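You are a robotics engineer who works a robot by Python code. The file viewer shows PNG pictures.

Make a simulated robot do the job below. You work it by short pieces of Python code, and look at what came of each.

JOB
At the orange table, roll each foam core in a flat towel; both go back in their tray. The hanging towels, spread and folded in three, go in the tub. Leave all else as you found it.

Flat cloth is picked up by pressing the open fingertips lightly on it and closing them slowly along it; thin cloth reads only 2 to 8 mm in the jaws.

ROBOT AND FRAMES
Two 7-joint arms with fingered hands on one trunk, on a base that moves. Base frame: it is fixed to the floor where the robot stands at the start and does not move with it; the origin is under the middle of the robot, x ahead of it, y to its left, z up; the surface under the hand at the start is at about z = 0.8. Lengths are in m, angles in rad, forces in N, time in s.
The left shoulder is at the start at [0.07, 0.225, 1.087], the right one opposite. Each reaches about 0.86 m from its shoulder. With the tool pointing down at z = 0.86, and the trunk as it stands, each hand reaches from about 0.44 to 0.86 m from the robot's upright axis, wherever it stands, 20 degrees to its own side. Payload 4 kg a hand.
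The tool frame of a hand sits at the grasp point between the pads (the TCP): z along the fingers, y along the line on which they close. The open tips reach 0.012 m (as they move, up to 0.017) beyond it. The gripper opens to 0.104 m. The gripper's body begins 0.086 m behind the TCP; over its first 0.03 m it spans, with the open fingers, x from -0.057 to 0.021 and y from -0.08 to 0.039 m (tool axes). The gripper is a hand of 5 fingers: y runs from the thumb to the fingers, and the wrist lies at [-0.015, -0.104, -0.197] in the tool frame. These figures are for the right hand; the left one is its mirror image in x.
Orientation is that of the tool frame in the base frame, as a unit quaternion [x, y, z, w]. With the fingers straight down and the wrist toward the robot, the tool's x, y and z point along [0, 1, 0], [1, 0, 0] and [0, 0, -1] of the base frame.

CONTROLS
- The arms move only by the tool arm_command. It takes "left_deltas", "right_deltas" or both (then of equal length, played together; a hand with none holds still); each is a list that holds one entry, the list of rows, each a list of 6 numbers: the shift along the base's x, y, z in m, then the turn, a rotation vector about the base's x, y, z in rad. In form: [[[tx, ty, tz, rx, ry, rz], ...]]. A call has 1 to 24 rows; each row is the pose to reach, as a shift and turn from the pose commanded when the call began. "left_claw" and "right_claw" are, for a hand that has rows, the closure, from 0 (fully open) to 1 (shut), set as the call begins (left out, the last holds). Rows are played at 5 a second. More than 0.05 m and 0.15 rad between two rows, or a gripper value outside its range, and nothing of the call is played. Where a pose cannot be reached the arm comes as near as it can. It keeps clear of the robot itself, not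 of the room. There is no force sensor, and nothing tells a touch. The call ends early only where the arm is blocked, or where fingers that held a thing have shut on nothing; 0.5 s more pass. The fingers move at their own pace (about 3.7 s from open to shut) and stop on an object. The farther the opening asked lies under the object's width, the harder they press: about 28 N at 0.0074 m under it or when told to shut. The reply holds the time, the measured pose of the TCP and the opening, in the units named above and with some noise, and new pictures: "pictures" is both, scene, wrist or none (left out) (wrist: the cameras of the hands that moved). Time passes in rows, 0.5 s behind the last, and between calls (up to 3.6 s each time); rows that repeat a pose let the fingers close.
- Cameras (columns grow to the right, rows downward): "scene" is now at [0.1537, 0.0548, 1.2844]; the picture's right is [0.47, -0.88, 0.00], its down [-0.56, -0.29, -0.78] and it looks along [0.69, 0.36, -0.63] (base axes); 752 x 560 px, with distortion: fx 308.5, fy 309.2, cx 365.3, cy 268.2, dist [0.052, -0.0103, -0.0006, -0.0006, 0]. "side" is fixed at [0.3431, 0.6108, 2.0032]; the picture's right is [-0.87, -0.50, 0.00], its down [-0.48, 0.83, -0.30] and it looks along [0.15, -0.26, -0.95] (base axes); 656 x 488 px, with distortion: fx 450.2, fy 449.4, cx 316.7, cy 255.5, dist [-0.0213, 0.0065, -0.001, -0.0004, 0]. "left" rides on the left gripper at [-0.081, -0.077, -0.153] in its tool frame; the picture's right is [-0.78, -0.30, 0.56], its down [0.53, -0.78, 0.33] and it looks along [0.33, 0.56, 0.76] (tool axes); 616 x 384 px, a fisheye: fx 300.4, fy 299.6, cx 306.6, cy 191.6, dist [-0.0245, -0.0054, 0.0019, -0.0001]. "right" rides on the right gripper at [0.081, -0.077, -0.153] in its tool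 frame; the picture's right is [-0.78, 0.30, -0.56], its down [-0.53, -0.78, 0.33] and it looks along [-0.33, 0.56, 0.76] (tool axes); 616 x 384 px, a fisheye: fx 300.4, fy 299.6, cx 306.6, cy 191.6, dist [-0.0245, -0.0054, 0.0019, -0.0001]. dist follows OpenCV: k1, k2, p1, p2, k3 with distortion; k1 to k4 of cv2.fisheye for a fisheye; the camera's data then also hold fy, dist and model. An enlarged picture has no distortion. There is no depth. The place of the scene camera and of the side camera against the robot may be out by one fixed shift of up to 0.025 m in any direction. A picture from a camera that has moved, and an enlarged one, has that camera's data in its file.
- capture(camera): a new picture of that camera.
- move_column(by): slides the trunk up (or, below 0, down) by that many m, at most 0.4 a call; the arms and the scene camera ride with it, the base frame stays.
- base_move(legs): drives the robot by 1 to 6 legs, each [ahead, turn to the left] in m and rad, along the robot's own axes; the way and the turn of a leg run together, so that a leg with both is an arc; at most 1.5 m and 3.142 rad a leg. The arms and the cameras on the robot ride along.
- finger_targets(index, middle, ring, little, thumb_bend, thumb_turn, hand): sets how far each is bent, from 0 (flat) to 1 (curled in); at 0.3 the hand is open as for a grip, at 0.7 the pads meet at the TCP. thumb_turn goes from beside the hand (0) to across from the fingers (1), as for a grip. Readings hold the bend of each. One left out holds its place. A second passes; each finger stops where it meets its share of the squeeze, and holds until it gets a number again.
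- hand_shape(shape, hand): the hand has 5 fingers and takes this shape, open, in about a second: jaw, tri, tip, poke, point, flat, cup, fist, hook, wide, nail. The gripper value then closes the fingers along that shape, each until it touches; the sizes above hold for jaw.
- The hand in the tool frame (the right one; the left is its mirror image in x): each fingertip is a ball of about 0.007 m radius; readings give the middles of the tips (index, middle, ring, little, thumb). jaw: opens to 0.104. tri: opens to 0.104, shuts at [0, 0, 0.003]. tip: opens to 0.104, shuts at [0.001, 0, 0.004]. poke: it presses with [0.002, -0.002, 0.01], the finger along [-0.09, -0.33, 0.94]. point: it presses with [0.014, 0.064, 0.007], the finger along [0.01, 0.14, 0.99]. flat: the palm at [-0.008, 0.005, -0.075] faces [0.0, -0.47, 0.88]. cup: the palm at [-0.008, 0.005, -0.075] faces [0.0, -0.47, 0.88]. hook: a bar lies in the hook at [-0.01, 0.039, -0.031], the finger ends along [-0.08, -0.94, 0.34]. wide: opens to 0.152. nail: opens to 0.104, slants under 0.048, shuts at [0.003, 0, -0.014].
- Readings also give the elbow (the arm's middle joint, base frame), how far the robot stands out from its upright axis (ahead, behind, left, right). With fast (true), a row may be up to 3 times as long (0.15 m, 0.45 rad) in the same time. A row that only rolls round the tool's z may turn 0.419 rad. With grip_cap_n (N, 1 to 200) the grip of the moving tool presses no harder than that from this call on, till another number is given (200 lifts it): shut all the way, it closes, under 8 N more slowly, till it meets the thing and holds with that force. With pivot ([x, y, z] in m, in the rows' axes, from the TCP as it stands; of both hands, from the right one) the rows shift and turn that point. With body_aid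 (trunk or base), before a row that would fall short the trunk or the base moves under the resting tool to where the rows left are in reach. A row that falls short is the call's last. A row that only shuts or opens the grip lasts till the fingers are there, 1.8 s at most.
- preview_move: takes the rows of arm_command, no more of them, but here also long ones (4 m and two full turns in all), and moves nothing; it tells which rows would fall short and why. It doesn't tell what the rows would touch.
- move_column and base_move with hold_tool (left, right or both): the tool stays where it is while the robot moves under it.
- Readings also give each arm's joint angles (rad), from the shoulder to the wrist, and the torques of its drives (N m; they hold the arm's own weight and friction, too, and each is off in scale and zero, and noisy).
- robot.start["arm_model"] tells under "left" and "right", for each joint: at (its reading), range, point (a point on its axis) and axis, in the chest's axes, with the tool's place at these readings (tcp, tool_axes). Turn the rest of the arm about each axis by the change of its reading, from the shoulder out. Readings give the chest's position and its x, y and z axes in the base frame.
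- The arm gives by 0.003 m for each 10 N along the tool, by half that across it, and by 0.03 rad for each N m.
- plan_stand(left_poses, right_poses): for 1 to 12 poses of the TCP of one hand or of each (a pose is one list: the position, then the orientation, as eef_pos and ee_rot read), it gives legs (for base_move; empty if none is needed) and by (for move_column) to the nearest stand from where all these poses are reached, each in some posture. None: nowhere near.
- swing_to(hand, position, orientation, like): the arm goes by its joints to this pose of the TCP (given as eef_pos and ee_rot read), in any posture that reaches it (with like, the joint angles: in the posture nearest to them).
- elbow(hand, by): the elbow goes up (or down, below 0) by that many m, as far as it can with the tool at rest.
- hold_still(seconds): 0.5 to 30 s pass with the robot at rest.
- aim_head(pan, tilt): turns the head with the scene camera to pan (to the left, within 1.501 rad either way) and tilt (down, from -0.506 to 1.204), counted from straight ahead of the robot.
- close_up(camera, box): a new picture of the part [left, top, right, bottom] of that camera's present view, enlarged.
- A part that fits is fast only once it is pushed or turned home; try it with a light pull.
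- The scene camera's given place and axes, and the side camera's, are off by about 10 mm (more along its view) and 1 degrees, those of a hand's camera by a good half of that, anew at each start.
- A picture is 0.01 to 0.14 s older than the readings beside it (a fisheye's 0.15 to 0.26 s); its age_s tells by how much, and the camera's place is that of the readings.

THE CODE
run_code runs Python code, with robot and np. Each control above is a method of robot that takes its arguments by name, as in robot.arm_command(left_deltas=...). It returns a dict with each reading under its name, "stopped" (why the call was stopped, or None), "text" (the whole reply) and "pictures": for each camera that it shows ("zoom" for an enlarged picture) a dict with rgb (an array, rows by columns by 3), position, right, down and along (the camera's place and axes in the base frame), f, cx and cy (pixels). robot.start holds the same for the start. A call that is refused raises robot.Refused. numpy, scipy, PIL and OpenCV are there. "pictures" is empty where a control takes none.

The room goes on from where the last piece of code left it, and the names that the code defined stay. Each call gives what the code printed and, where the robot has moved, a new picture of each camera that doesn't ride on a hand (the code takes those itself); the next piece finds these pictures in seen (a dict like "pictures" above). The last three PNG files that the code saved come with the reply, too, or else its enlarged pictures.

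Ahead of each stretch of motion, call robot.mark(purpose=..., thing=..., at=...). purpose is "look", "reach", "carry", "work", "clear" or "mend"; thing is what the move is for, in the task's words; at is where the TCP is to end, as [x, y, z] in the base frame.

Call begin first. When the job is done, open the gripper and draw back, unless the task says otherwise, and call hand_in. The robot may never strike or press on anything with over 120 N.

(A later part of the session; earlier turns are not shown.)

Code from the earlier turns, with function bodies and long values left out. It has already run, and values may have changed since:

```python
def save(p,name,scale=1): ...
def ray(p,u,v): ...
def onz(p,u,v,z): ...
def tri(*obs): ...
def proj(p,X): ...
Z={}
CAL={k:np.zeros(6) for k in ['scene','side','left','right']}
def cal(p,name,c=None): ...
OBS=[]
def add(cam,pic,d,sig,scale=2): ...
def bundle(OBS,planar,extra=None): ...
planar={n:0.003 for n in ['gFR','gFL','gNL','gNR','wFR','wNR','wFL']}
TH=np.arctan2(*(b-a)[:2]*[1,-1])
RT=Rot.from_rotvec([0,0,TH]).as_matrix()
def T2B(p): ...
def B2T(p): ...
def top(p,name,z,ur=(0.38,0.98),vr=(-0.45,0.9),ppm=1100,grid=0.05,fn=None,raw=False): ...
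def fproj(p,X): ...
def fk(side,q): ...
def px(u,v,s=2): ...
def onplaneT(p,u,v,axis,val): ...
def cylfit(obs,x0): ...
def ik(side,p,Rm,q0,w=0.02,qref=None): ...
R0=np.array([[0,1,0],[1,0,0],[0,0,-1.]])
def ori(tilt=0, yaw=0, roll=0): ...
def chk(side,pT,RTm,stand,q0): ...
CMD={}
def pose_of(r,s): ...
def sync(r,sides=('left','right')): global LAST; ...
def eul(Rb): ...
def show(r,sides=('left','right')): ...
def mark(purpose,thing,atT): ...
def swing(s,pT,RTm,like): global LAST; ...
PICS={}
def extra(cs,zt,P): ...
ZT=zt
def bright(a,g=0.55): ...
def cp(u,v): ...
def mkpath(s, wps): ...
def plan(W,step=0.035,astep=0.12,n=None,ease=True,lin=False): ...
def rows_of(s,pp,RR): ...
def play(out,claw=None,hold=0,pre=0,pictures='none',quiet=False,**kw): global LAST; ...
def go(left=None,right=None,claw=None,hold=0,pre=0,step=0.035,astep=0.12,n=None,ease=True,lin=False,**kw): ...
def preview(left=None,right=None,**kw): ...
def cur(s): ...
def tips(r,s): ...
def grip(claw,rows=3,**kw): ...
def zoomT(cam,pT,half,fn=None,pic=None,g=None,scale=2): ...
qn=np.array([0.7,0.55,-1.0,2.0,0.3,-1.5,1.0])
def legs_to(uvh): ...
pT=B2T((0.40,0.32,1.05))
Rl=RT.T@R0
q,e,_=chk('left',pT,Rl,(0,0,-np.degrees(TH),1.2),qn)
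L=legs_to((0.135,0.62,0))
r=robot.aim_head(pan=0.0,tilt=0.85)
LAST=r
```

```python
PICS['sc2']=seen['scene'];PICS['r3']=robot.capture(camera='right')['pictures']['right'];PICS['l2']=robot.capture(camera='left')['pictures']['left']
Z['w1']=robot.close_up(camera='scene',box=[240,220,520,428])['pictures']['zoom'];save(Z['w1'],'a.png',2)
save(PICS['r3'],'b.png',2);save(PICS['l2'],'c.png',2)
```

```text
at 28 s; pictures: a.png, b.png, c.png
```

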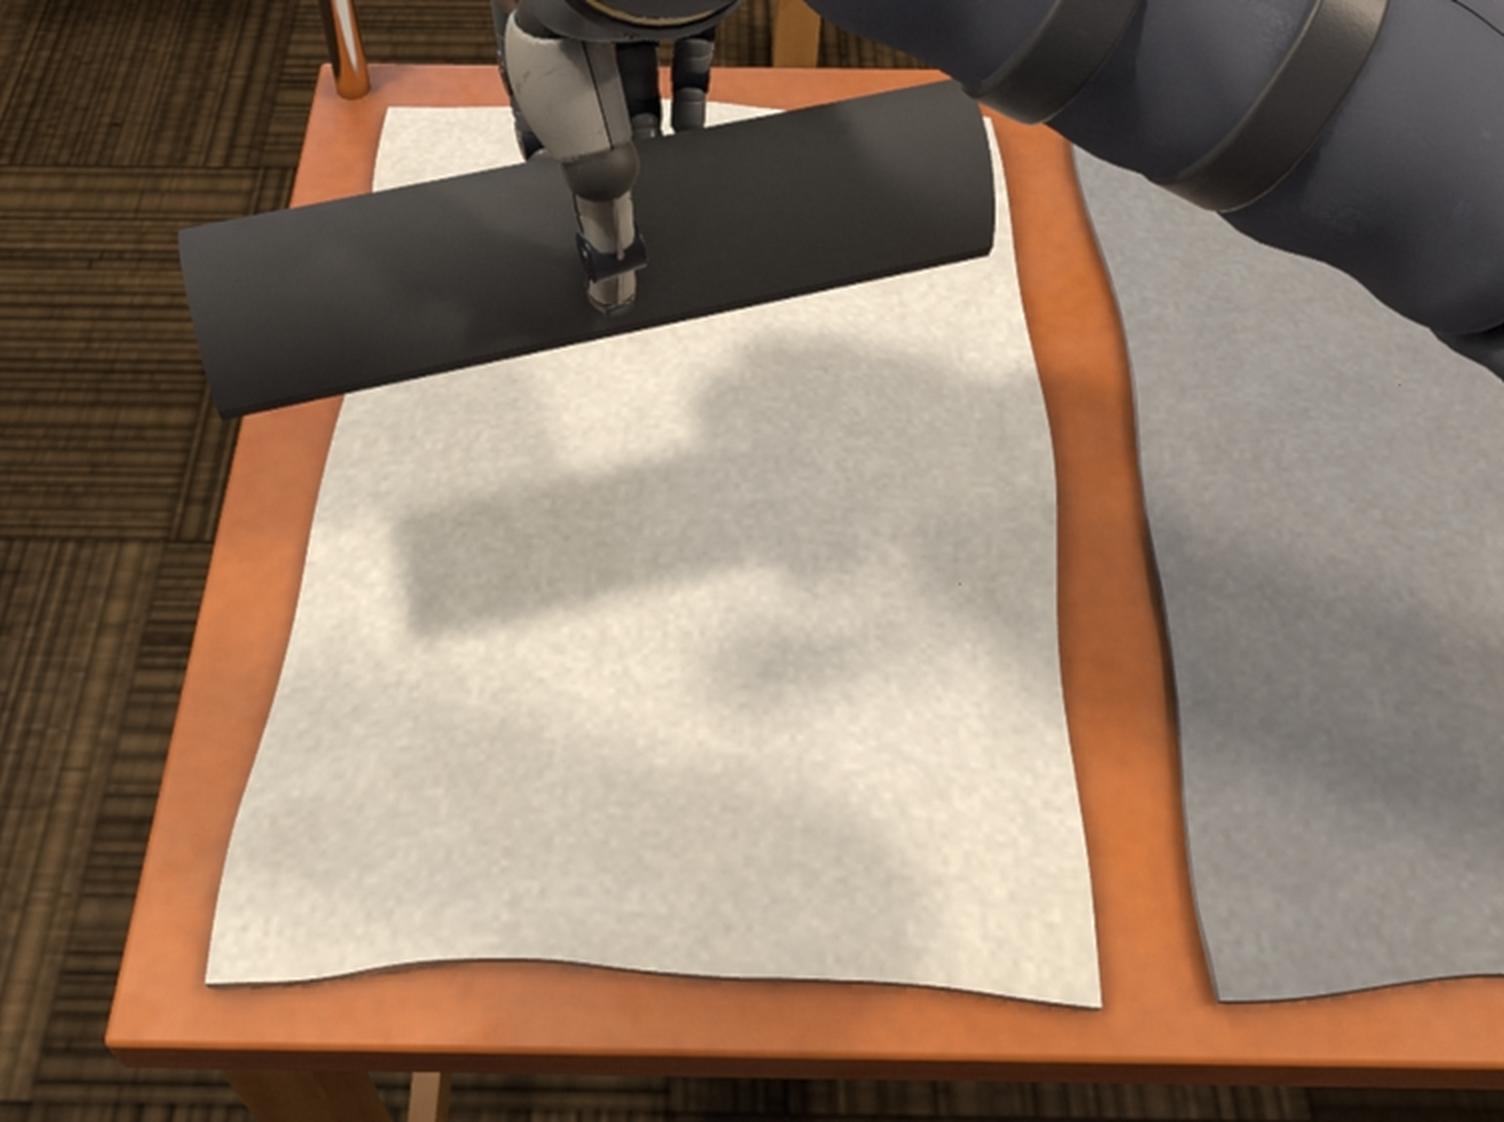

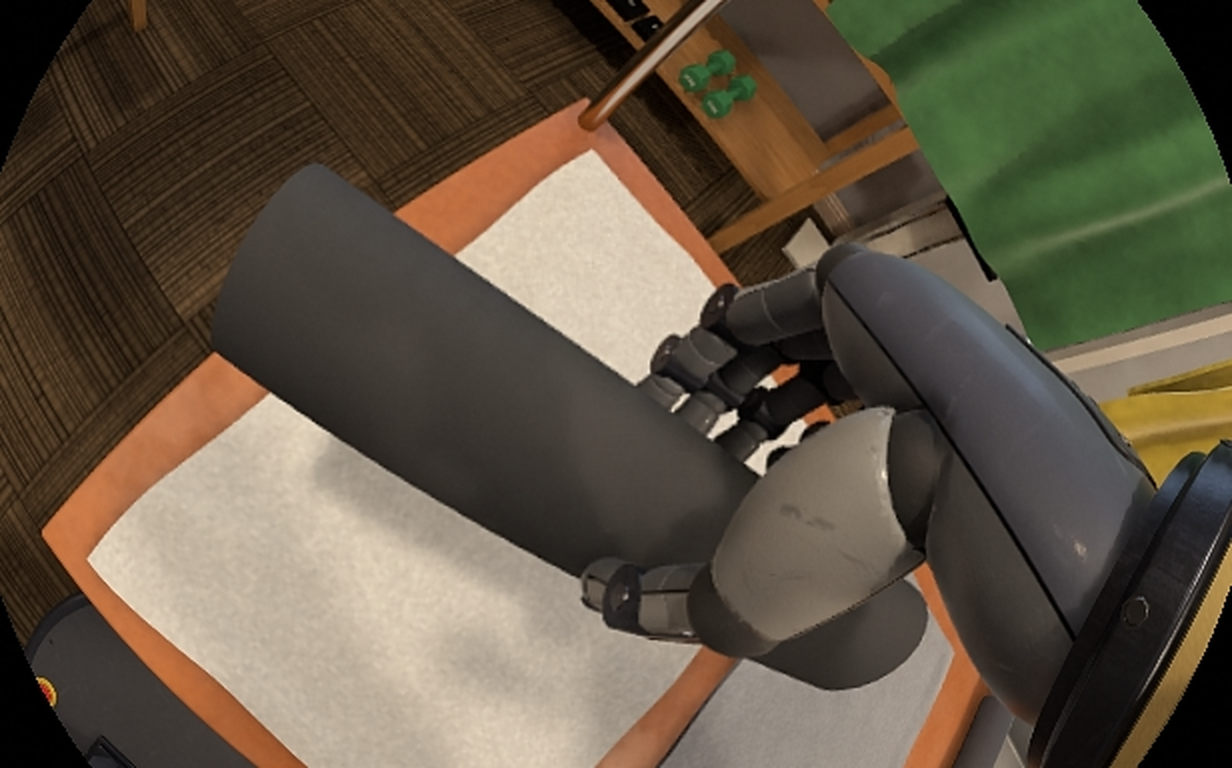

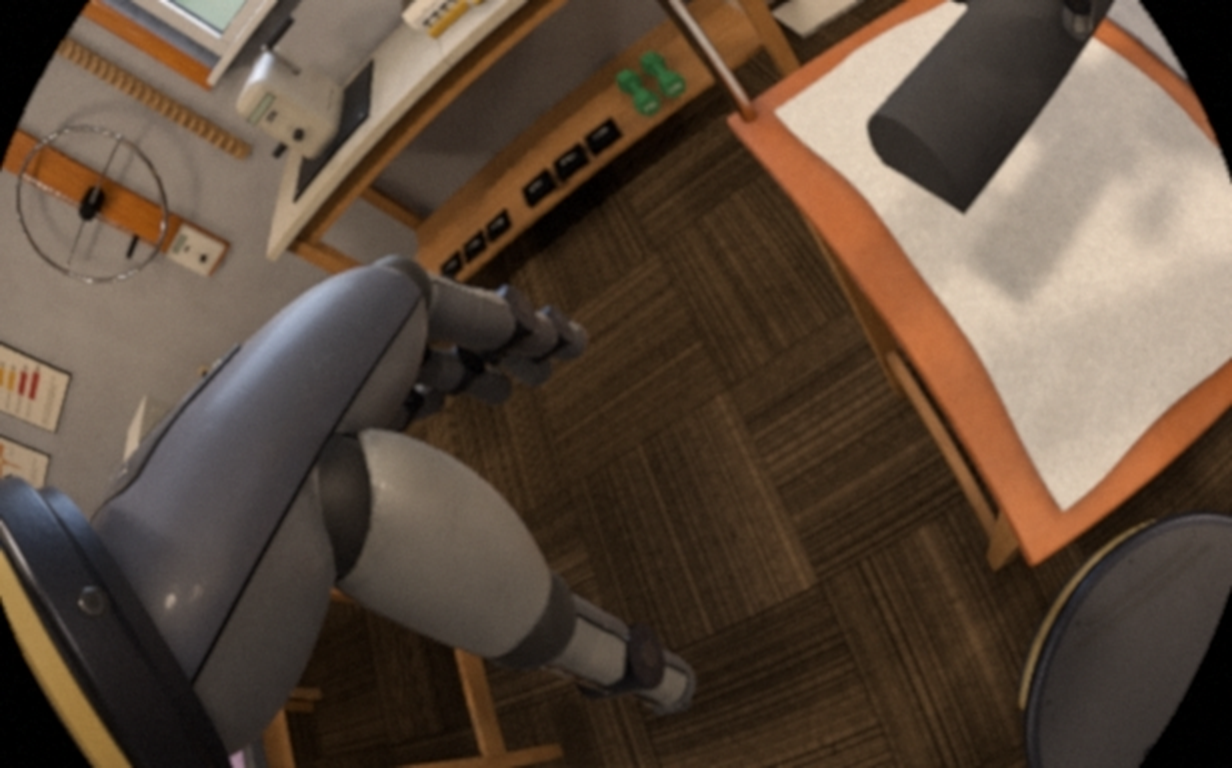

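```python
print([B2T(onz(cal(Z['w1'],'scene'),*px(*uv),ZT+.003)) for uv in [(386,107),(206,983),(1101,1006),(1218,999)]])
add('scene',Z['w1'],dict(wFL=(386,107),wNL=(206,983),wNR=(1101,1006),gNL=(1218,999),tNL=(106,1043),tFL=(321,64),cNL=(222,414)),0.9)
add('right',PICS['r3'],dict(wFL=(593,148),wNL=(87,558),tNL=(42,534),tFL=(586,98),cNL=(213,345)),0.6)
add('left',PICS['l2'],dict(wFL=(774,110),wNL=(1063,511),tNL=(1031,564),tFL=(727,116),cNL=(966,211)),0.7)
add('scene',PICS['sc1'],dict(wNL=(121,681),tNL=(87,692)),0.7)
planar.update(wNL=0.003,tNL=0,tFL=0)
cs,zt,P,sol,sg=bundle(OBS,planar,extra)
print(cs,zt,sg[24]);print({k:B2T(v) for k,v in P.items()});print(sol.fun[:2*len(OBS)].reshape(-1,2).T.round(1),sol.fun[-10:])
CAL.update(cs);ZT=zt
w1=cal(Z['w1'],'scene')
print('near edge',[B2T(onz(w1,*px(*uv),ZT+.003))[:2] for uv in [(206,983),(320,978),(420,962),(520,958),(650,971),(800,977),(950,988),(1101,1006)]])
print('right edge',[B2T(onz(w1,*px(*uv),ZT+.003))[:2] for uv in [(990,118),(1025,300),(1056,470),(1058,650),(1080,830)]])
print('left edge',[B2T(onz(w1,*px(*uv),ZT+.003))[:2] for uv in [(375,185),(340,410),(305,580),(265,730),(228,860)]])
cR=B2T(tri((w1,*px(991,252)),(cal(PICS['r3'],'right'),*px(835,689)))[0]); print('core near right',cR)
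pr,Rr=pose_of(LAST,'right');print('near-left corner in tool',Rr.T@(P['cNL']-pr),'near right',Rr.T@(T2B(cR)-pr))
```

```text
[array([0.8938, 0.7905, 0.8049]), array([0.4741, 0.7985, 0.8049]), array([0.4706, 0.4997, 0.8049]), array([0.4734, 0.4603, 0.8049])]
{'scene': array([-0.0049, -0.0123, -0.0023, -0.0146, -0.0055, -0.0085]), 'side': array([-0.0066, -0.0068, -0.0185, -0.0031,  0.0009,  0.006 ]), 'left': array([ 0.0049, -0.0028,  0.0117, -0.0096, -0.0042,  0.007 ]), 'right': array([-0.0088,  0.0045,  0.0111, -0.0019,  0.0049, -0.0064])} 0.8003736999651869 0.001664695547099727
{'bBL': array([0.8965, 0.1677, 1.0071]), 'bBR': array([ 0.8986, -0.0682,  1.0163]), 'cNL': array([0.5975, 0.7884, 0.9585]), 'gBR': array([0.8976, 0.5306, 1.01  ]), 'gFL': array([0.8937, 0.4518, 0.803 ]), 'gFR': array([0.8904, 0.1517, 0.8035]), 'gNL': array([0.4713, 0.4607, 0.8036]), 'gNR': array([0.4684, 0.1608, 0.8029]), 'grn': array([ 0.8069, -0.3783,  0.7999]), 'oC': array([ 0.5218, -0.4799,  0.8042]), 'pC': array([ 0.5358, -0.5788,  0.8149]), 'tFL': array([0.9287, 0.8293, 0.8004]), 'tNL': array([0.455 , 0.8304, 0.8001]), 'tNR': array([ 0.4521, -0.3652,  0.8003]), 'wFL': array([0.8948, 0.7913, 0.8033]), 'wFR': array([0.8919, 0.4913, 0.8035]), 'wNL': array([0.4728, 0.8002, 0.8041]), 'wNR': array([0.4693, 0.5003, 0.8036]), 'yBR': array([0.8942, 0.2372, 1.0134])}
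[[ 0.3  0.4 -1.1  0.  -0.5 -0.2 -0.5  0.5  1.5  0.1  0.6 -0.1 -0.7  0.7 -0.4 -0.6 -0.5 -0.   0.5 -0.   0.6 -0.3  0.6  0.4  0.5  0.2  0.5 -0.1  0.
  -0.7 -0.5  0.4 -0.6  0.   0.3 -0.2 -0.1  0.7 -0.2 -0.2 -0.1  0.4 -2.  -1.   0.2  0.   0.8 -0.2 -0.6  0.1  1.1  0.5 -0.  -2.2  0.3  0.2 -0.1 -0.2
  -0.   0.7  0.6 -1.5 -0.1  1.1  0.1  0.8 -0.   1.2 -0.3 -1.  -0.1  0.  -0.5 -0.2  0.3 -0.  -0.1 -3.7 -0.1  1.4 -0.3  0.8  0.6  0.3  0.5  4.   1.2
  -0.8  0.6 -0.9]
 [ 0.6  0.1  0.2  0.2 -0.3  0.4 -0.5  0.1 -1.  -0.2 -0.5 -1.  -0.2 -0.3 -0.3  0.   0.6  0.3 -1.2  0.8 -0.   0.2  0.2  0.2 -2.8  0.3 -0.1  0.2  0.2
   0.6  0.6  0.   1.6 -0.7  0.8 -0.4  0.9  0.2  0.5 -0.2 -0.4 -0.5 -0.5  0.5 -0.8  0.1  0.1 -0.2  2.2  0.4  0.4 -0.4 -0.6  0.3  0.6  0.2  0.6 -0.3
   0.4  0.  -1.3 -0.3  2.3  0.6  3.3  0.2 -1.6 -0.6  0.9  0.2 -0.2 -0.1  0.6  0.1  1.2 -0.1  0.1 -0.4 -0.1 -0.9 -1.  -0.7  1.5  0.8  0.2 -0.6  1.5
   0.   0.8  0.3]] [ 0.7152 -0.0149 -0.7069 -1.0261 -0.5737 -1.5098 -1.0802 -1.1411 -1.8585 -0.1551]
near edge [array([0.4734, 0.8001]), array([0.4754, 0.762 ]), array([0.481 , 0.7289]), array([0.4827, 0.6951]), array([0.479 , 0.6509]), array([0.4776, 0.6002]), array([0.4746, 0.55  ]), array([0.4694, 0.5001])]
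right edge [array([0.8906, 0.4903]), array([0.7739, 0.4875]), array([0.6825, 0.486 ]), array([0.6001, 0.4965]), array([0.5294, 0.4984])]
left edge [array([0.8412, 0.79  ]), array([0.7094, 0.7882]), array([0.627 , 0.7905]), array([0.5639, 0.7956]), array([0.5151, 0.8004])]
core near right [0.6654 0.5376 0.9663]
near-left corner in tool [ 0.1261 -0.0248  0.0264] near right [-0.1336 -0.0303  0.0195]
at 28 s; pictures: none, as the robot has not moved
```

```python
r=go(right=[((0.664,0.647,0.875),ori(-10)),((0.664,0.647,0.8295),ori(-10))],step=0.025,astep=0.08)
mark('clear','near foam core',(0.664,0.647,0.8295))
r=grip({'right':0.05},rows=1,pictures='wrist')
print(tips(r,'right'));save(r['pictures']['right'],'a.png',2)
```

```text
note: ["right joints allow a turn about the tool's z of: [1.745, -2.443]"]
rows 9
t 30.7 stopped None chest [-0.0518, 0.6477, 1.201]
  right T [0.6634 0.647  0.8297] tilt/yaw/roll [-9.9  0.3  0. ] err [-0.0006 -0.      0.0002] open 0.045 
    q [0.941, 0.244, -1.251, 1.583, 0.52, -1.513, 1.176] tq [14.42, -1.33, 5.21, 3.65, -0.61, 0.16, -0.02] elbowT [0.47 0.35 1.01]
note: ["right joints allow a turn about the tool's z of: [1.745, -2.443]"]
rows 1
t 32.3 stopped None chest [-0.0518, 0.6477, 1.201]
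  right T [0.6641 0.647  0.8295] tilt/yaw/roll [-9.8  0.3  0.1] err [ 0.0001 -0.     -0.    ] open 0.0949 
    q [0.941, 0.244, -1.251, 1.58, 0.52, -1.511, 1.175] tq [14.56, -1.39, 4.88, 4.14, -0.55, 0.11, -0.01] elbowT [0.47 0.35 1.01]
[[0.7173 0.6533 0.8167]
 [0.7184 0.636  0.8164]
 [0.7206 0.6189 0.8191]
 [0.721  0.6042 0.8383]
 [0.6077 0.646  0.8367]]
at 32 s; pictures: scene, side, a.png
```

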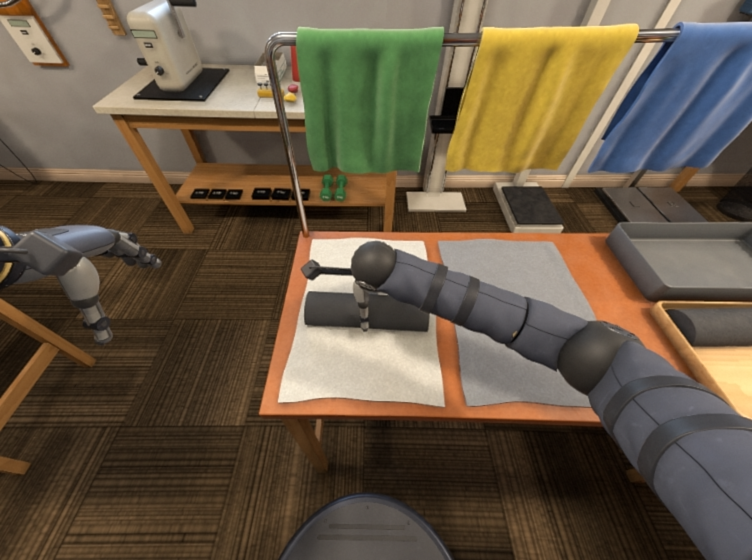

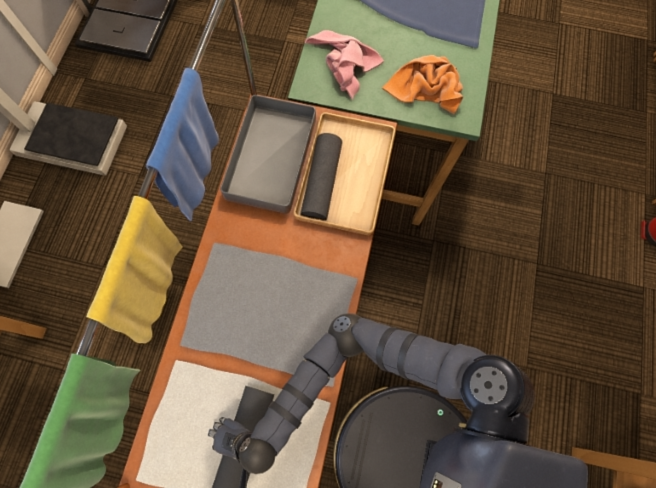

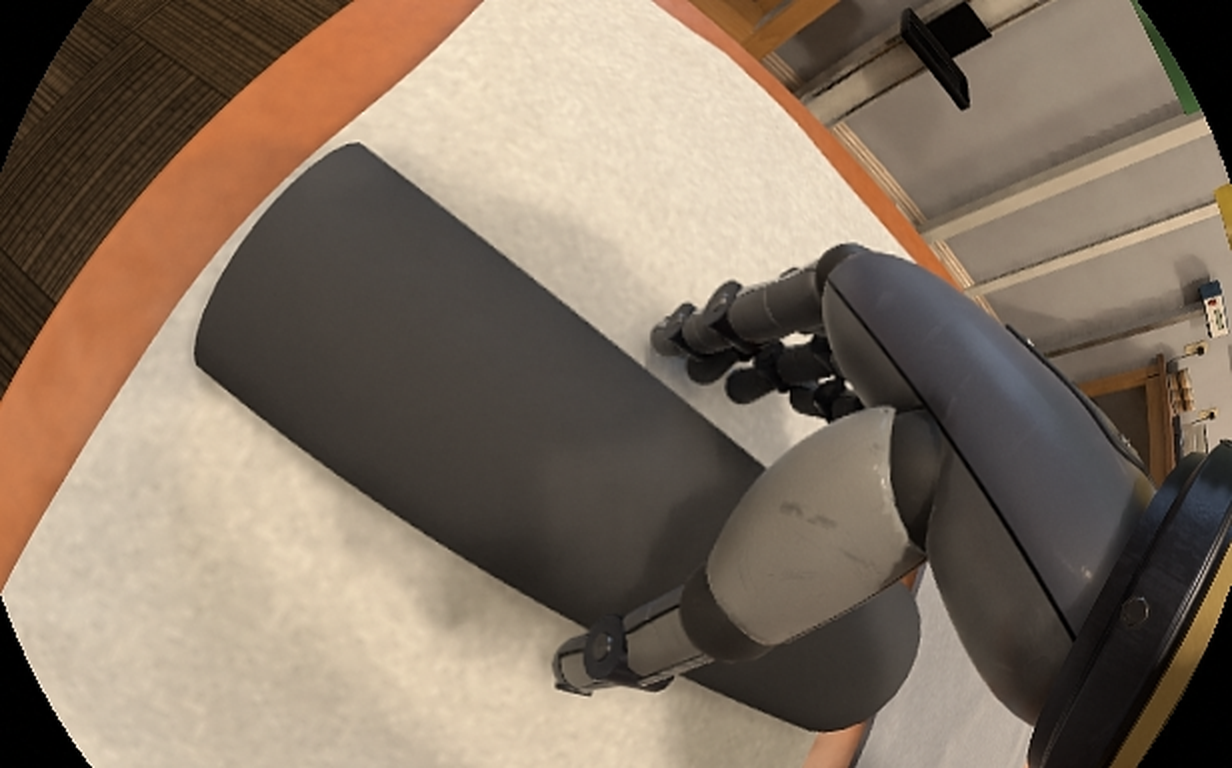

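```python
Wr=[((0.660,0.64,0.885),ori(-8)),((0.56,0.555,0.885),ori(-2)),((0.505,0.53,0.835),ori(0))]
Wl=[((0.525,0.91,1.0),ori(0)),((0.51,0.81,0.90),ori(0)),((0.506,0.77,0.835),ori(0))]
r=preview(left=Wl,right=Wr)
```

```text
left hand would fall short: row 3, 4, 5, 6, 7, 8, 9, 10, 11 (row 3: joint 4 at its end (1 is at the shoulder); short by 0.03 m and 0.0 rad; another posture of the arm reaches the last pose; with body_aid the robot looks for a place from which the rows are in reach)
left fingertips at the last pose, as now bent (base frame): [[0.329, 0.89, 0.832], [0.326, 0.907, 0.831], [0.322, 0.924, 0.835], [0.315, 0.937, 0.854], [0.215, 0.864, 0.833]]
right fingertips at the last pose, as now bent (base frame): [[0.389, 0.67, 0.831], [0.394, 0.654, 0.831], [0.4, 0.638, 0.835], [0.402, 0.623, 0.853], [0.283, 0.633, 0.833]]
at 32 s; pictures: scene, side
```

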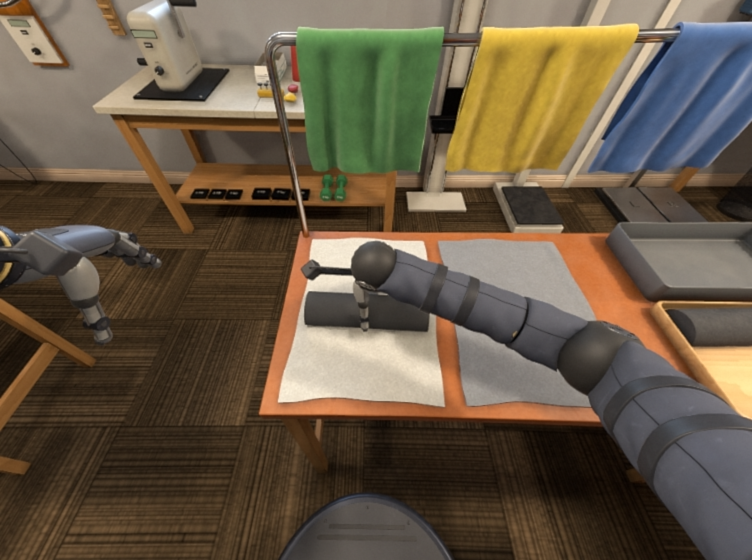

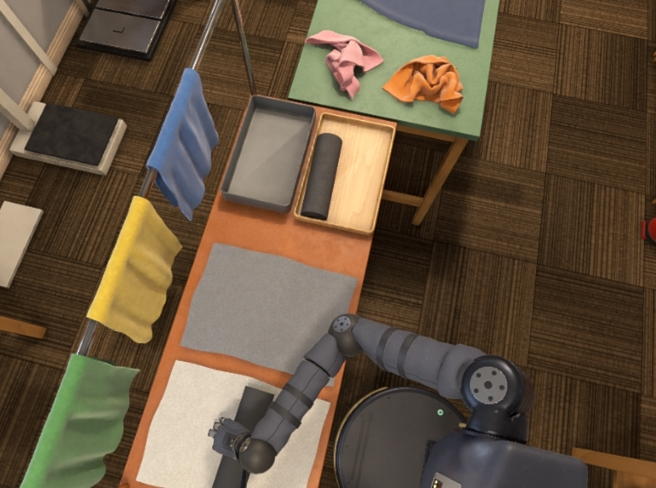

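```python
mark('clear','near foam core',(0.664,0.647,0.88))
r=robot.move_column(by=0.05);sync(r);show(r)
Wr=[((0.63,0.61,0.885),ori(-8)),((0.55,0.545,0.88),ori(-2)),((0.505,0.53,0.835),ori(0))]
Wl=[((0.55,0.95,1.0),ori(0)),((0.53,0.86,0.88),ori(0)),((0.506,0.77,0.835),ori(0))]
r=preview(left=Wl,right=Wr)
```

```text
t 33.6 stopped None chest [-0.0516, 0.6479, 1.2512]
  left T [0.5305 0.9562 1.0993] tilt/yaw/roll [-0.  -0.  -0.2] err [0. 0. 0.] open 0.1038 
    q [-0.058, 1.468, 0.302, 2.45, 1.208, -1.379, 0.866] tq [6.32, 11.43, 5.88, -0.77, -0.44, 0.46, -0.03] elbowT [0.22 1.19 1.22]
  right T [0.6638 0.6471 0.8788] tilt/yaw/roll [-9.9  0.3  0. ] err [0. 0. 0.] open 0.0952 
    q [0.939, 0.244, -1.251, 1.58, 0.52, -1.51, 1.176] tq [15.23, -1.03, 5.3, 4.03, -0.47, -0.03, 0.01] elbowT [0.47 0.35 1.07]
every row is in reach
left fingertips at the last pose, as now bent (base frame): [[0.329, 0.89, 0.833], [0.325, 0.907, 0.832], [0.322, 0.924, 0.836], [0.315, 0.937, 0.855], [0.215, 0.864, 0.834]]
right fingertips at the last pose, as now bent (base frame): [[0.389, 0.67, 0.832], [0.395, 0.654, 0.832], [0.4, 0.638, 0.836], [0.402, 0.623, 0.854], [0.283, 0.634, 0.834]]
at 34 s; pictures: scene, side
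```

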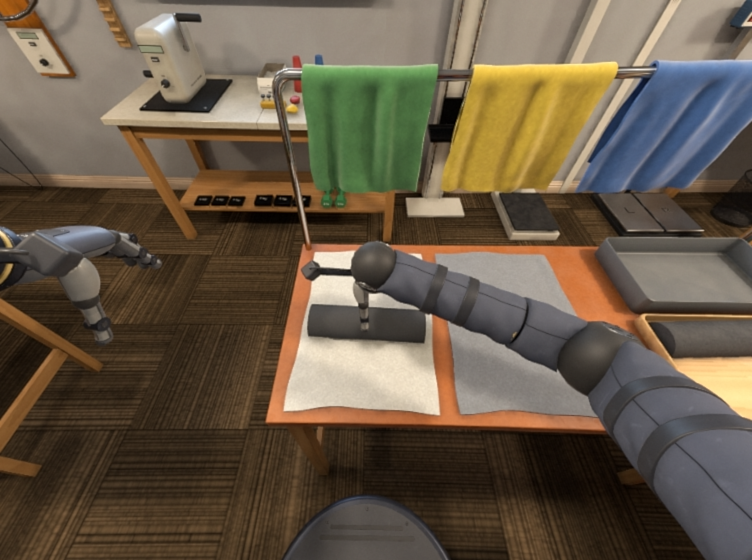

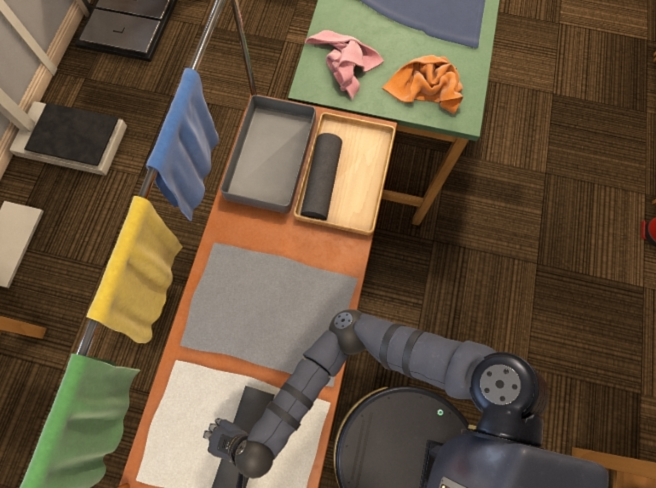

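```python
mark('reach','near edge of the white towel',(0.505,0.53,0.813))
Wr[0]=((0.63,0.61,0.892),ori(-8));Wr[1]=((0.55,0.545,0.885),ori(-2));Wr[2]=((0.505,0.53,0.828),ori(0));Wl[2]=((0.506,0.77,0.828),ori(0))
r=go(left=Wl,right=Wr,claw={'left':0.61,'right':0.61},pictures='wrist')
for s in('left','right'): print(tips(r,s),r[s+'_fingertips'])
save(r['pictures']['left'],'a.png',2);save(r['pictures']['right'],'b.png',2)
PICS['l4']=r['pictures']['left'];PICS['r4']=r['pictures']['right']
```

```text
note: ["left joints allow a turn about the tool's z of: [4.887, -1.222]", "right joints allow a turn about the tool's z of: [1.222, -1.396]"]
rows 13
t 37.1 stopped None chest [-0.0518, 0.6476, 1.251]
  left T [0.5059 0.7695 0.8288] tilt/yaw/roll [-0.  -0.  -0.2] err [-0.0001 -0.0005  0.0008] open 0.0412 
    q [0.019, 0.579, -0.764, 2.255, -0.086, -1.431, 0.934] tq [5.45, 3.2, 2.97, 6.35, -0.49, 0.56, -0.01] elbowT [0.22 1.03 0.97]
  right T [0.5048 0.5294 0.8287] tilt/yaw/roll [-0.1 -0.3  0.1] err [-0.0002 -0.0006  0.0007] open 0.0394 
    q [0.606, 0.721, -1.438, 2.229, 0.049, -1.51, 1.475] tq [8.83, 2.44, 3.55, 4.91, -0.61, -0.1, -0.08] elbowT [0.35 0.21 1.04]
[[0.5326 0.7638 0.8251]
 [0.5341 0.7799 0.8252]
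 [0.534  0.7967 0.829 ]
 [0.5369 0.8111 0.8412]
 [0.4775 0.769  0.8252]] [[-0.0057, 0.0267, 0.0037], [0.0104, 0.0282, 0.0036], [0.0272, 0.0281, -0.0003], [0.0416, 0.031, -0.0125], [-0.0005, -0.0284, 0.0036]]
[[0.5315 0.5357 0.8248]
 [0.5316 0.5181 0.8258]
 [0.5324 0.5017 0.829 ]
 [0.5341 0.4876 0.841 ]
 [0.4771 0.5294 0.8265]] [[0.0064, 0.0267, 0.0039], [-0.0112, 0.0269, 0.0028], [-0.0276, 0.0277, -0.0004], [-0.0417, 0.0295, -0.0124], [-0.0002, -0.0277, 0.0022]]
at 37 s; pictures: scene, side, a.png, b.png
```

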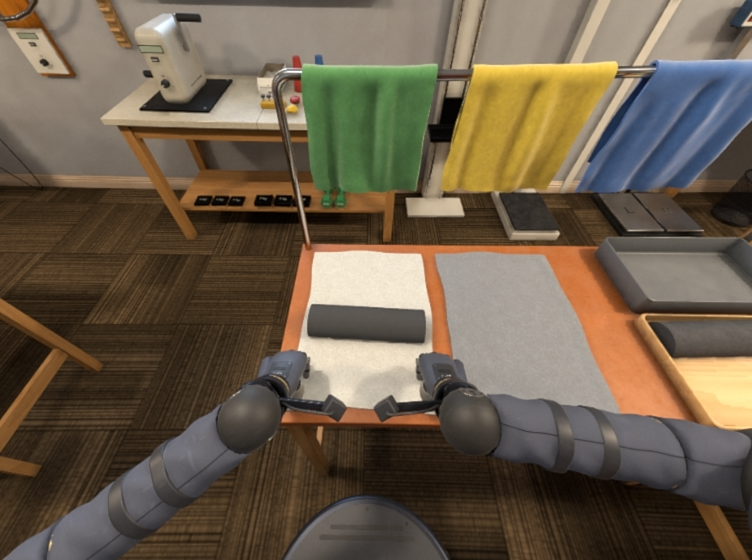

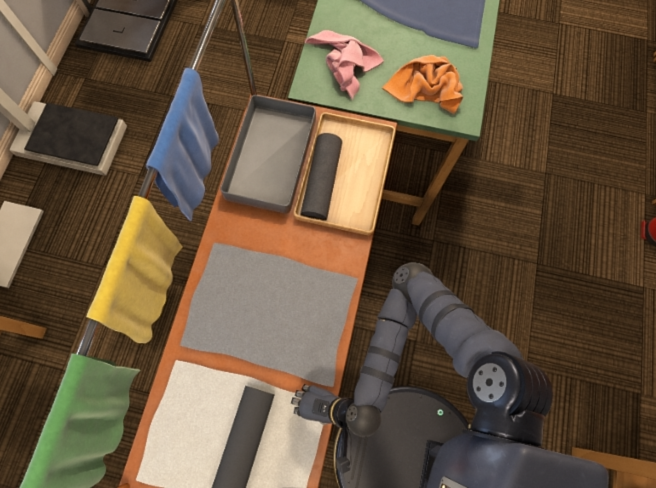

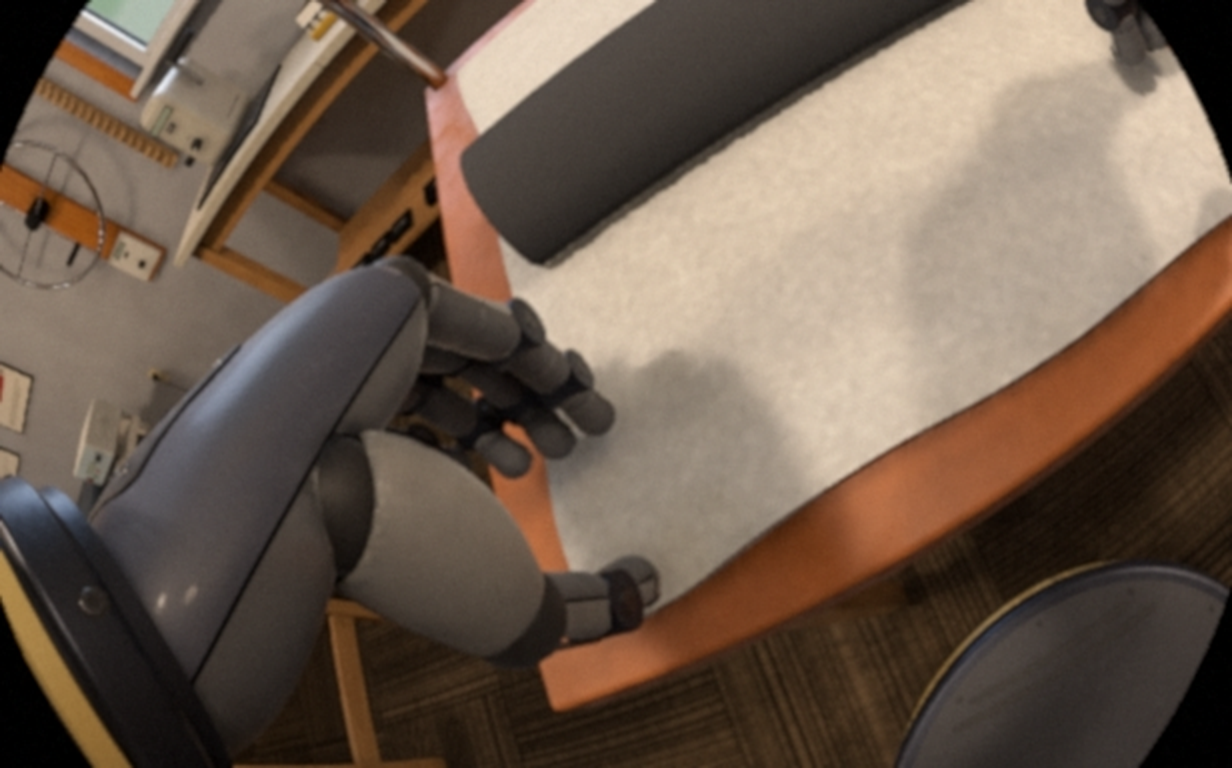

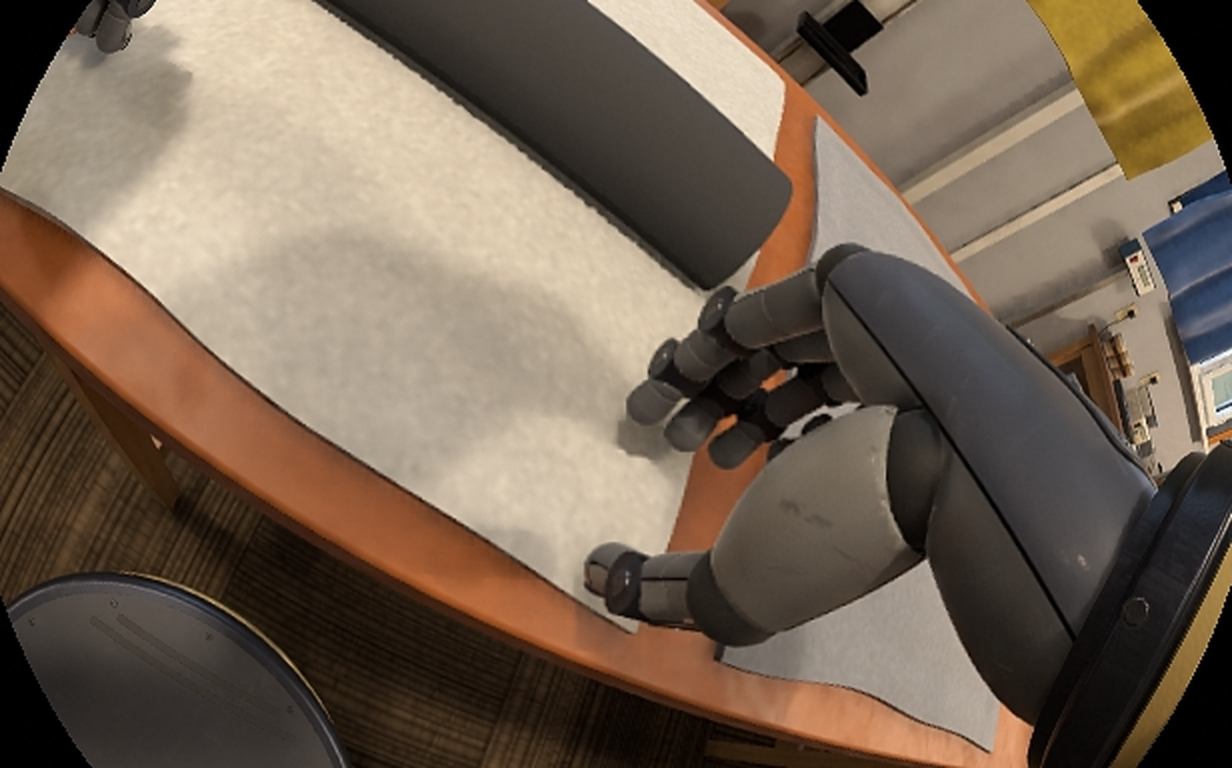

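```python
add('right',PICS['r4'],dict(wNR=(632,632),gNL=(722,658),gNR=(990,751),gFL=(817,116)),0.6)
add('left',PICS['l4'],dict(tNL=(553,710)),0.8)
cs,zt,P,sol,sg=bundle(OBS,planar,extra)
print(cs,zt,sg[24]);print({k:B2T(v) for k,v in P.items() if k[0] in 'wgt'});print(sol.fun[2*len(OBS)-10:2*len(OBS)].round(1))
CAL.update(cs);ZT=zt
def fix(r,sides=('left','right'),w=0.7):
    for s in sides:
        p,_=pose_of(r,s);CMD[s]=(CMD[s][0]+w*(p-CMD[s][0]),CMD[s][1])
fix(LAST)
r=go(left=[((0.506,0.767,ZT+0.0125),ori())],right=[((0.505,0.532,ZT+0.0125),ori())],n=3,ease=False,pictures='wrist')
for s in('left','right'): print(tips(r,s),r[s+'_fingertips'])
save(r['pictures']['left'],'a.png',2);save(r['pictures']['right'],'b.png',2)
```

```text
{'scene': array([-0.0046, -0.0123, -0.0024, -0.0146, -0.0055, -0.0086]), 'side': array([-0.0057, -0.0064, -0.0177, -0.0025,  0.0001,  0.0061]), 'left': array([ 0.0054, -0.002 ,  0.0112, -0.0082, -0.0048,  0.0058]), 'right': array([-0.0094,  0.005 ,  0.011 , -0.0011,  0.0063, -0.0063])} 0.8003821308965811 0.0015336251781127434
{'gBR': array([0.8973, 0.5301, 1.0101]), 'gFL': array([0.8936, 0.4512, 0.8028]), 'gFR': array([0.8905, 0.1513, 0.8035]), 'gNL': array([0.4715, 0.4599, 0.8041]), 'gNR': array([0.4684, 0.1603, 0.803 ]), 'grn': array([ 0.8074, -0.379 ,  0.7996]), 'tFL': array([0.9287, 0.8291, 0.8004]), 'tNL': array([0.4552, 0.8302, 0.8   ]), 'tNR': array([ 0.4521, -0.3655,  0.8003]), 'wFL': array([0.8948, 0.791 , 0.8032]), 'wFR': array([0.8919, 0.4908, 0.8035]), 'wNL': array([0.4727, 0.7999, 0.804 ]), 'wNR': array([0.4691, 0.5   , 0.8034])}
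[ 0.8 -0.8 -2.4  1.1 -0.2  0.2  0.4 -1.4  0.1  0.8]
note: ["left joints allow a turn about the tool's z of: [4.887, -1.222]", "right joints allow a turn about the tool's z of: [0.698, -1.396]"]
rows 3
t 38.1 stopped None chest [-0.0524, 0.6475, 1.2511]
  left T [0.506  0.7675 0.8144] tilt/yaw/roll [ 0.1  0.1 -0.2] err [0.     0.0005 0.0015] open 0.0415 
    q [0.003, 0.571, -0.775, 2.213, -0.113, -1.386, 0.946] tq [3.41, 2.27, 1.35, 5.37, -0.06, 0.28, 0.02] elbowT [0.22 1.03 0.97]
  right T [0.5054 0.5322 0.8144] tilt/yaw/roll [ 0.  -0.3  0.2] err [0.0004 0.0002 0.0015] open 0.0397 
    q [0.585, 0.709, -1.447, 2.187, 0.021, -1.477, 1.482] tq [6.96, 3.44, 2.84, 4.32, -0.47, -0.07, -0.02] elbowT [0.35 0.21 1.03]
[[0.5327 0.7618 0.8108]
 [0.5342 0.7779 0.8108]
 [0.5341 0.7947 0.8147]
 [0.5369 0.8092 0.8268]
 [0.4776 0.7669 0.8107]] [[-0.0057, 0.0267, 0.0037], [0.0104, 0.0282, 0.0036], [0.0272, 0.0281, -0.0003], [0.0416, 0.031, -0.0125], [-0.0005, -0.0284, 0.0036]]
[[0.5321 0.5384 0.8105]
 [0.5322 0.5208 0.8116]
 [0.5329 0.5044 0.8147]
 [0.5347 0.4903 0.8267]
 [0.4777 0.5321 0.8122]] [[0.0064, 0.0267, 0.0039], [-0.0112, 0.0269, 0.0028], [-0.0276, 0.0277, -0.0004], [-0.0417, 0.0295, -0.0124], [-0.0002, -0.0277, 0.0022]]
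at 38 s; pictures: scene, side, a.png, b.png
```

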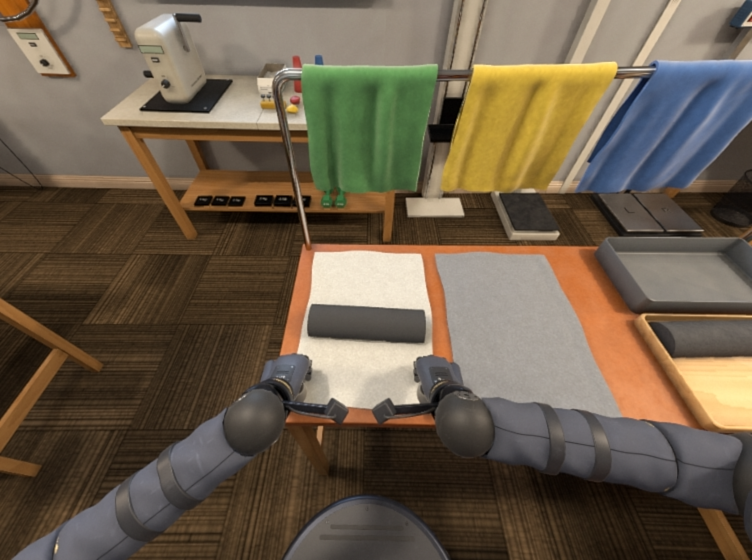

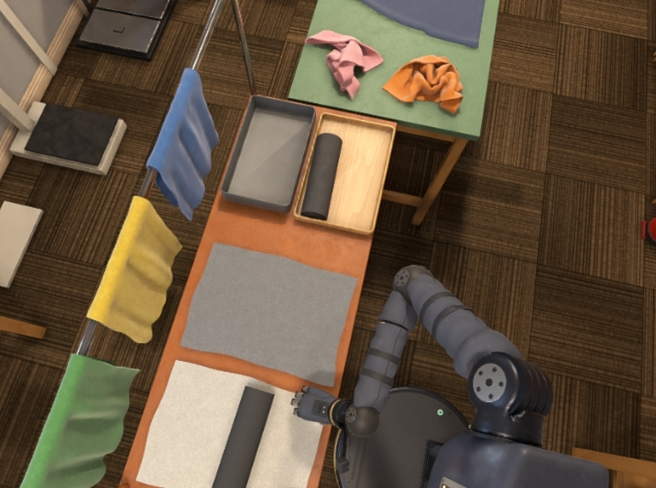

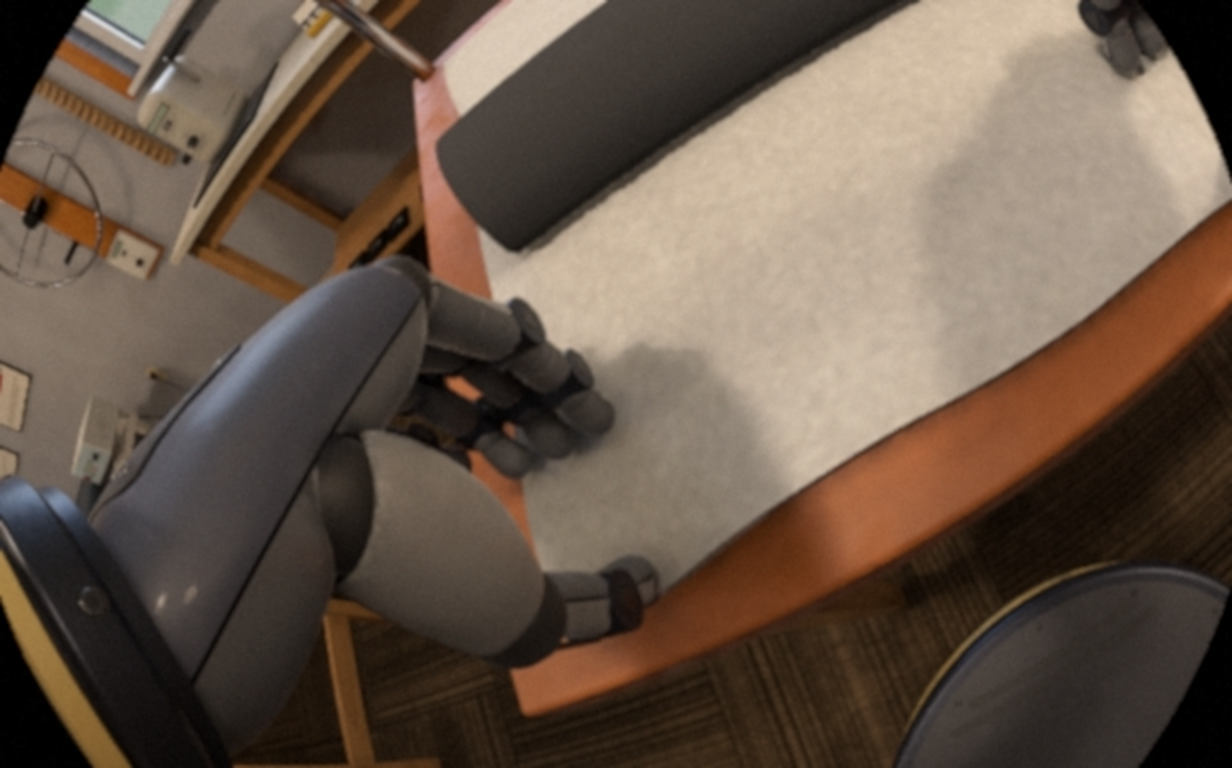

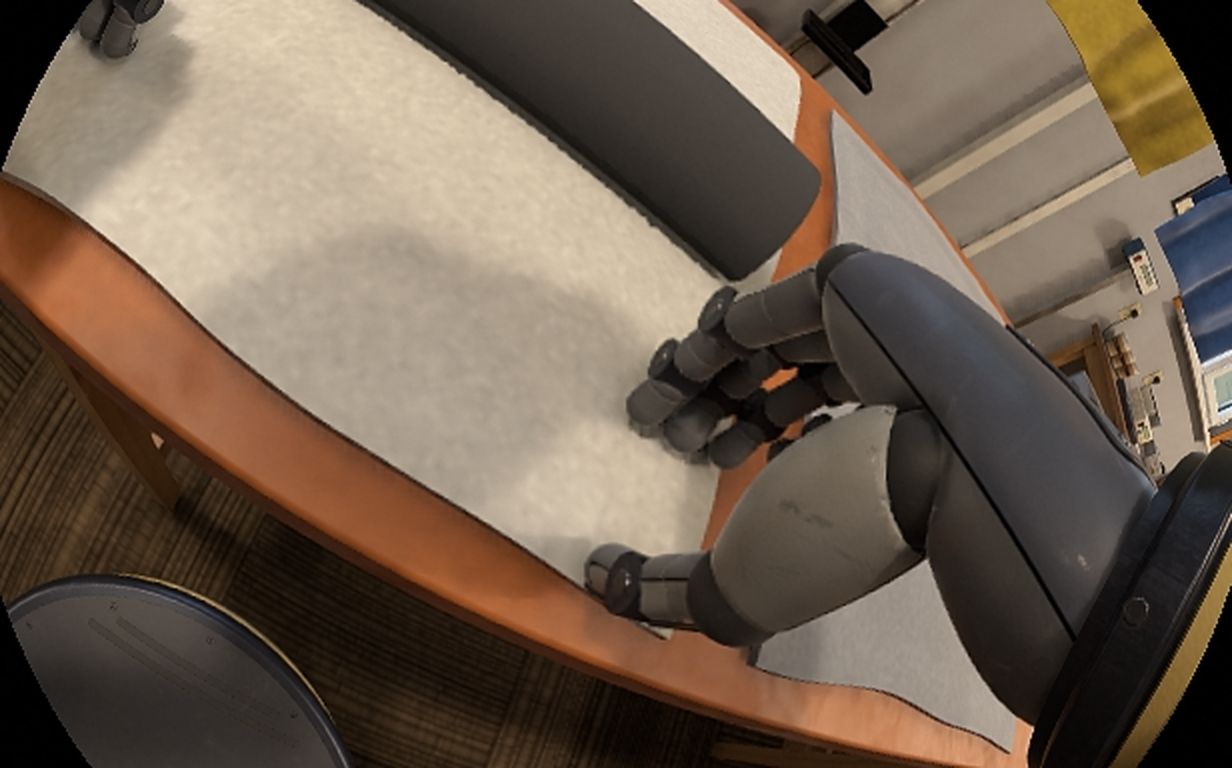

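```python
r=go(left=[((0.506,0.767,ZT+0.012),ori())],right=[((0.505,0.532,ZT+0.012),ori())],claw={'left':1,'right':1},n=1,hold=8,ease=False,grip_cap_n=20,pictures='wrist')
for s in('left','right'): print(tips(r,s),r[s+'_fingertips'])
save(r['pictures']['left'],'a.png',2);save(r['pictures']['right'],'b.png',2)
```

```text
note: ["left joints allow a turn about the tool's z of: [4.887, -1.222]", "right joints allow a turn about the tool's z of: [0.698, -1.396]"]
rows 9
t 42.0 stopped None chest [-0.0526, 0.6472, 1.251]
  left T [0.506  0.7669 0.8148] tilt/yaw/roll [ 0.1  0.1 -0.3] err [-0.     -0.0001  0.0024] open 0.0 
    q [0.005, 0.571, -0.775, 2.213, -0.11, -1.388, 0.944] tq [3.77, 3.24, 1.93, 4.37, -0.2, 0.13, -0.04] elbowT [0.22 1.03 0.97]
  right T [0.5055 0.5321 0.8149] tilt/yaw/roll [ 0.1 -0.3  0.2] err [0.0005 0.0001 0.0025] open 0.0 
    q [0.585, 0.707, -1.445, 2.187, 0.021, -1.478, 1.48] tq [6.31, 2.92, 1.96, 3.82, -0.12, -0.01, -0.04] elbowT [0.35 0.21 1.03]
[[0.5112 0.7605 0.8102]
 [0.5087 0.7763 0.8108]
 [0.5058 0.794  0.8135]
 [0.5072 0.8102 0.8263]
 [0.496  0.7668 0.8107]] [[-0.0064, 0.0052, 0.0046], [0.0095, 0.0028, 0.0039], [0.0271, -0.0001, 0.0011], [0.0433, 0.0014, -0.0118], [0.0, -0.01, 0.0041]]
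[[0.5119 0.5391 0.8111]
 [0.5105 0.5208 0.8113]
 [0.5049 0.5042 0.815 ]
 [0.5077 0.4891 0.8269]
 [0.4973 0.5335 0.8115]] [[0.007, 0.0064, 0.0038], [-0.0113, 0.0051, 0.0036], [-0.0279, -0.0004, -0.0002], [-0.043, 0.0025, -0.0122], [0.0013, -0.0082, 0.0034]]
at 42 s; pictures: scene, side, a.png, b.png
```

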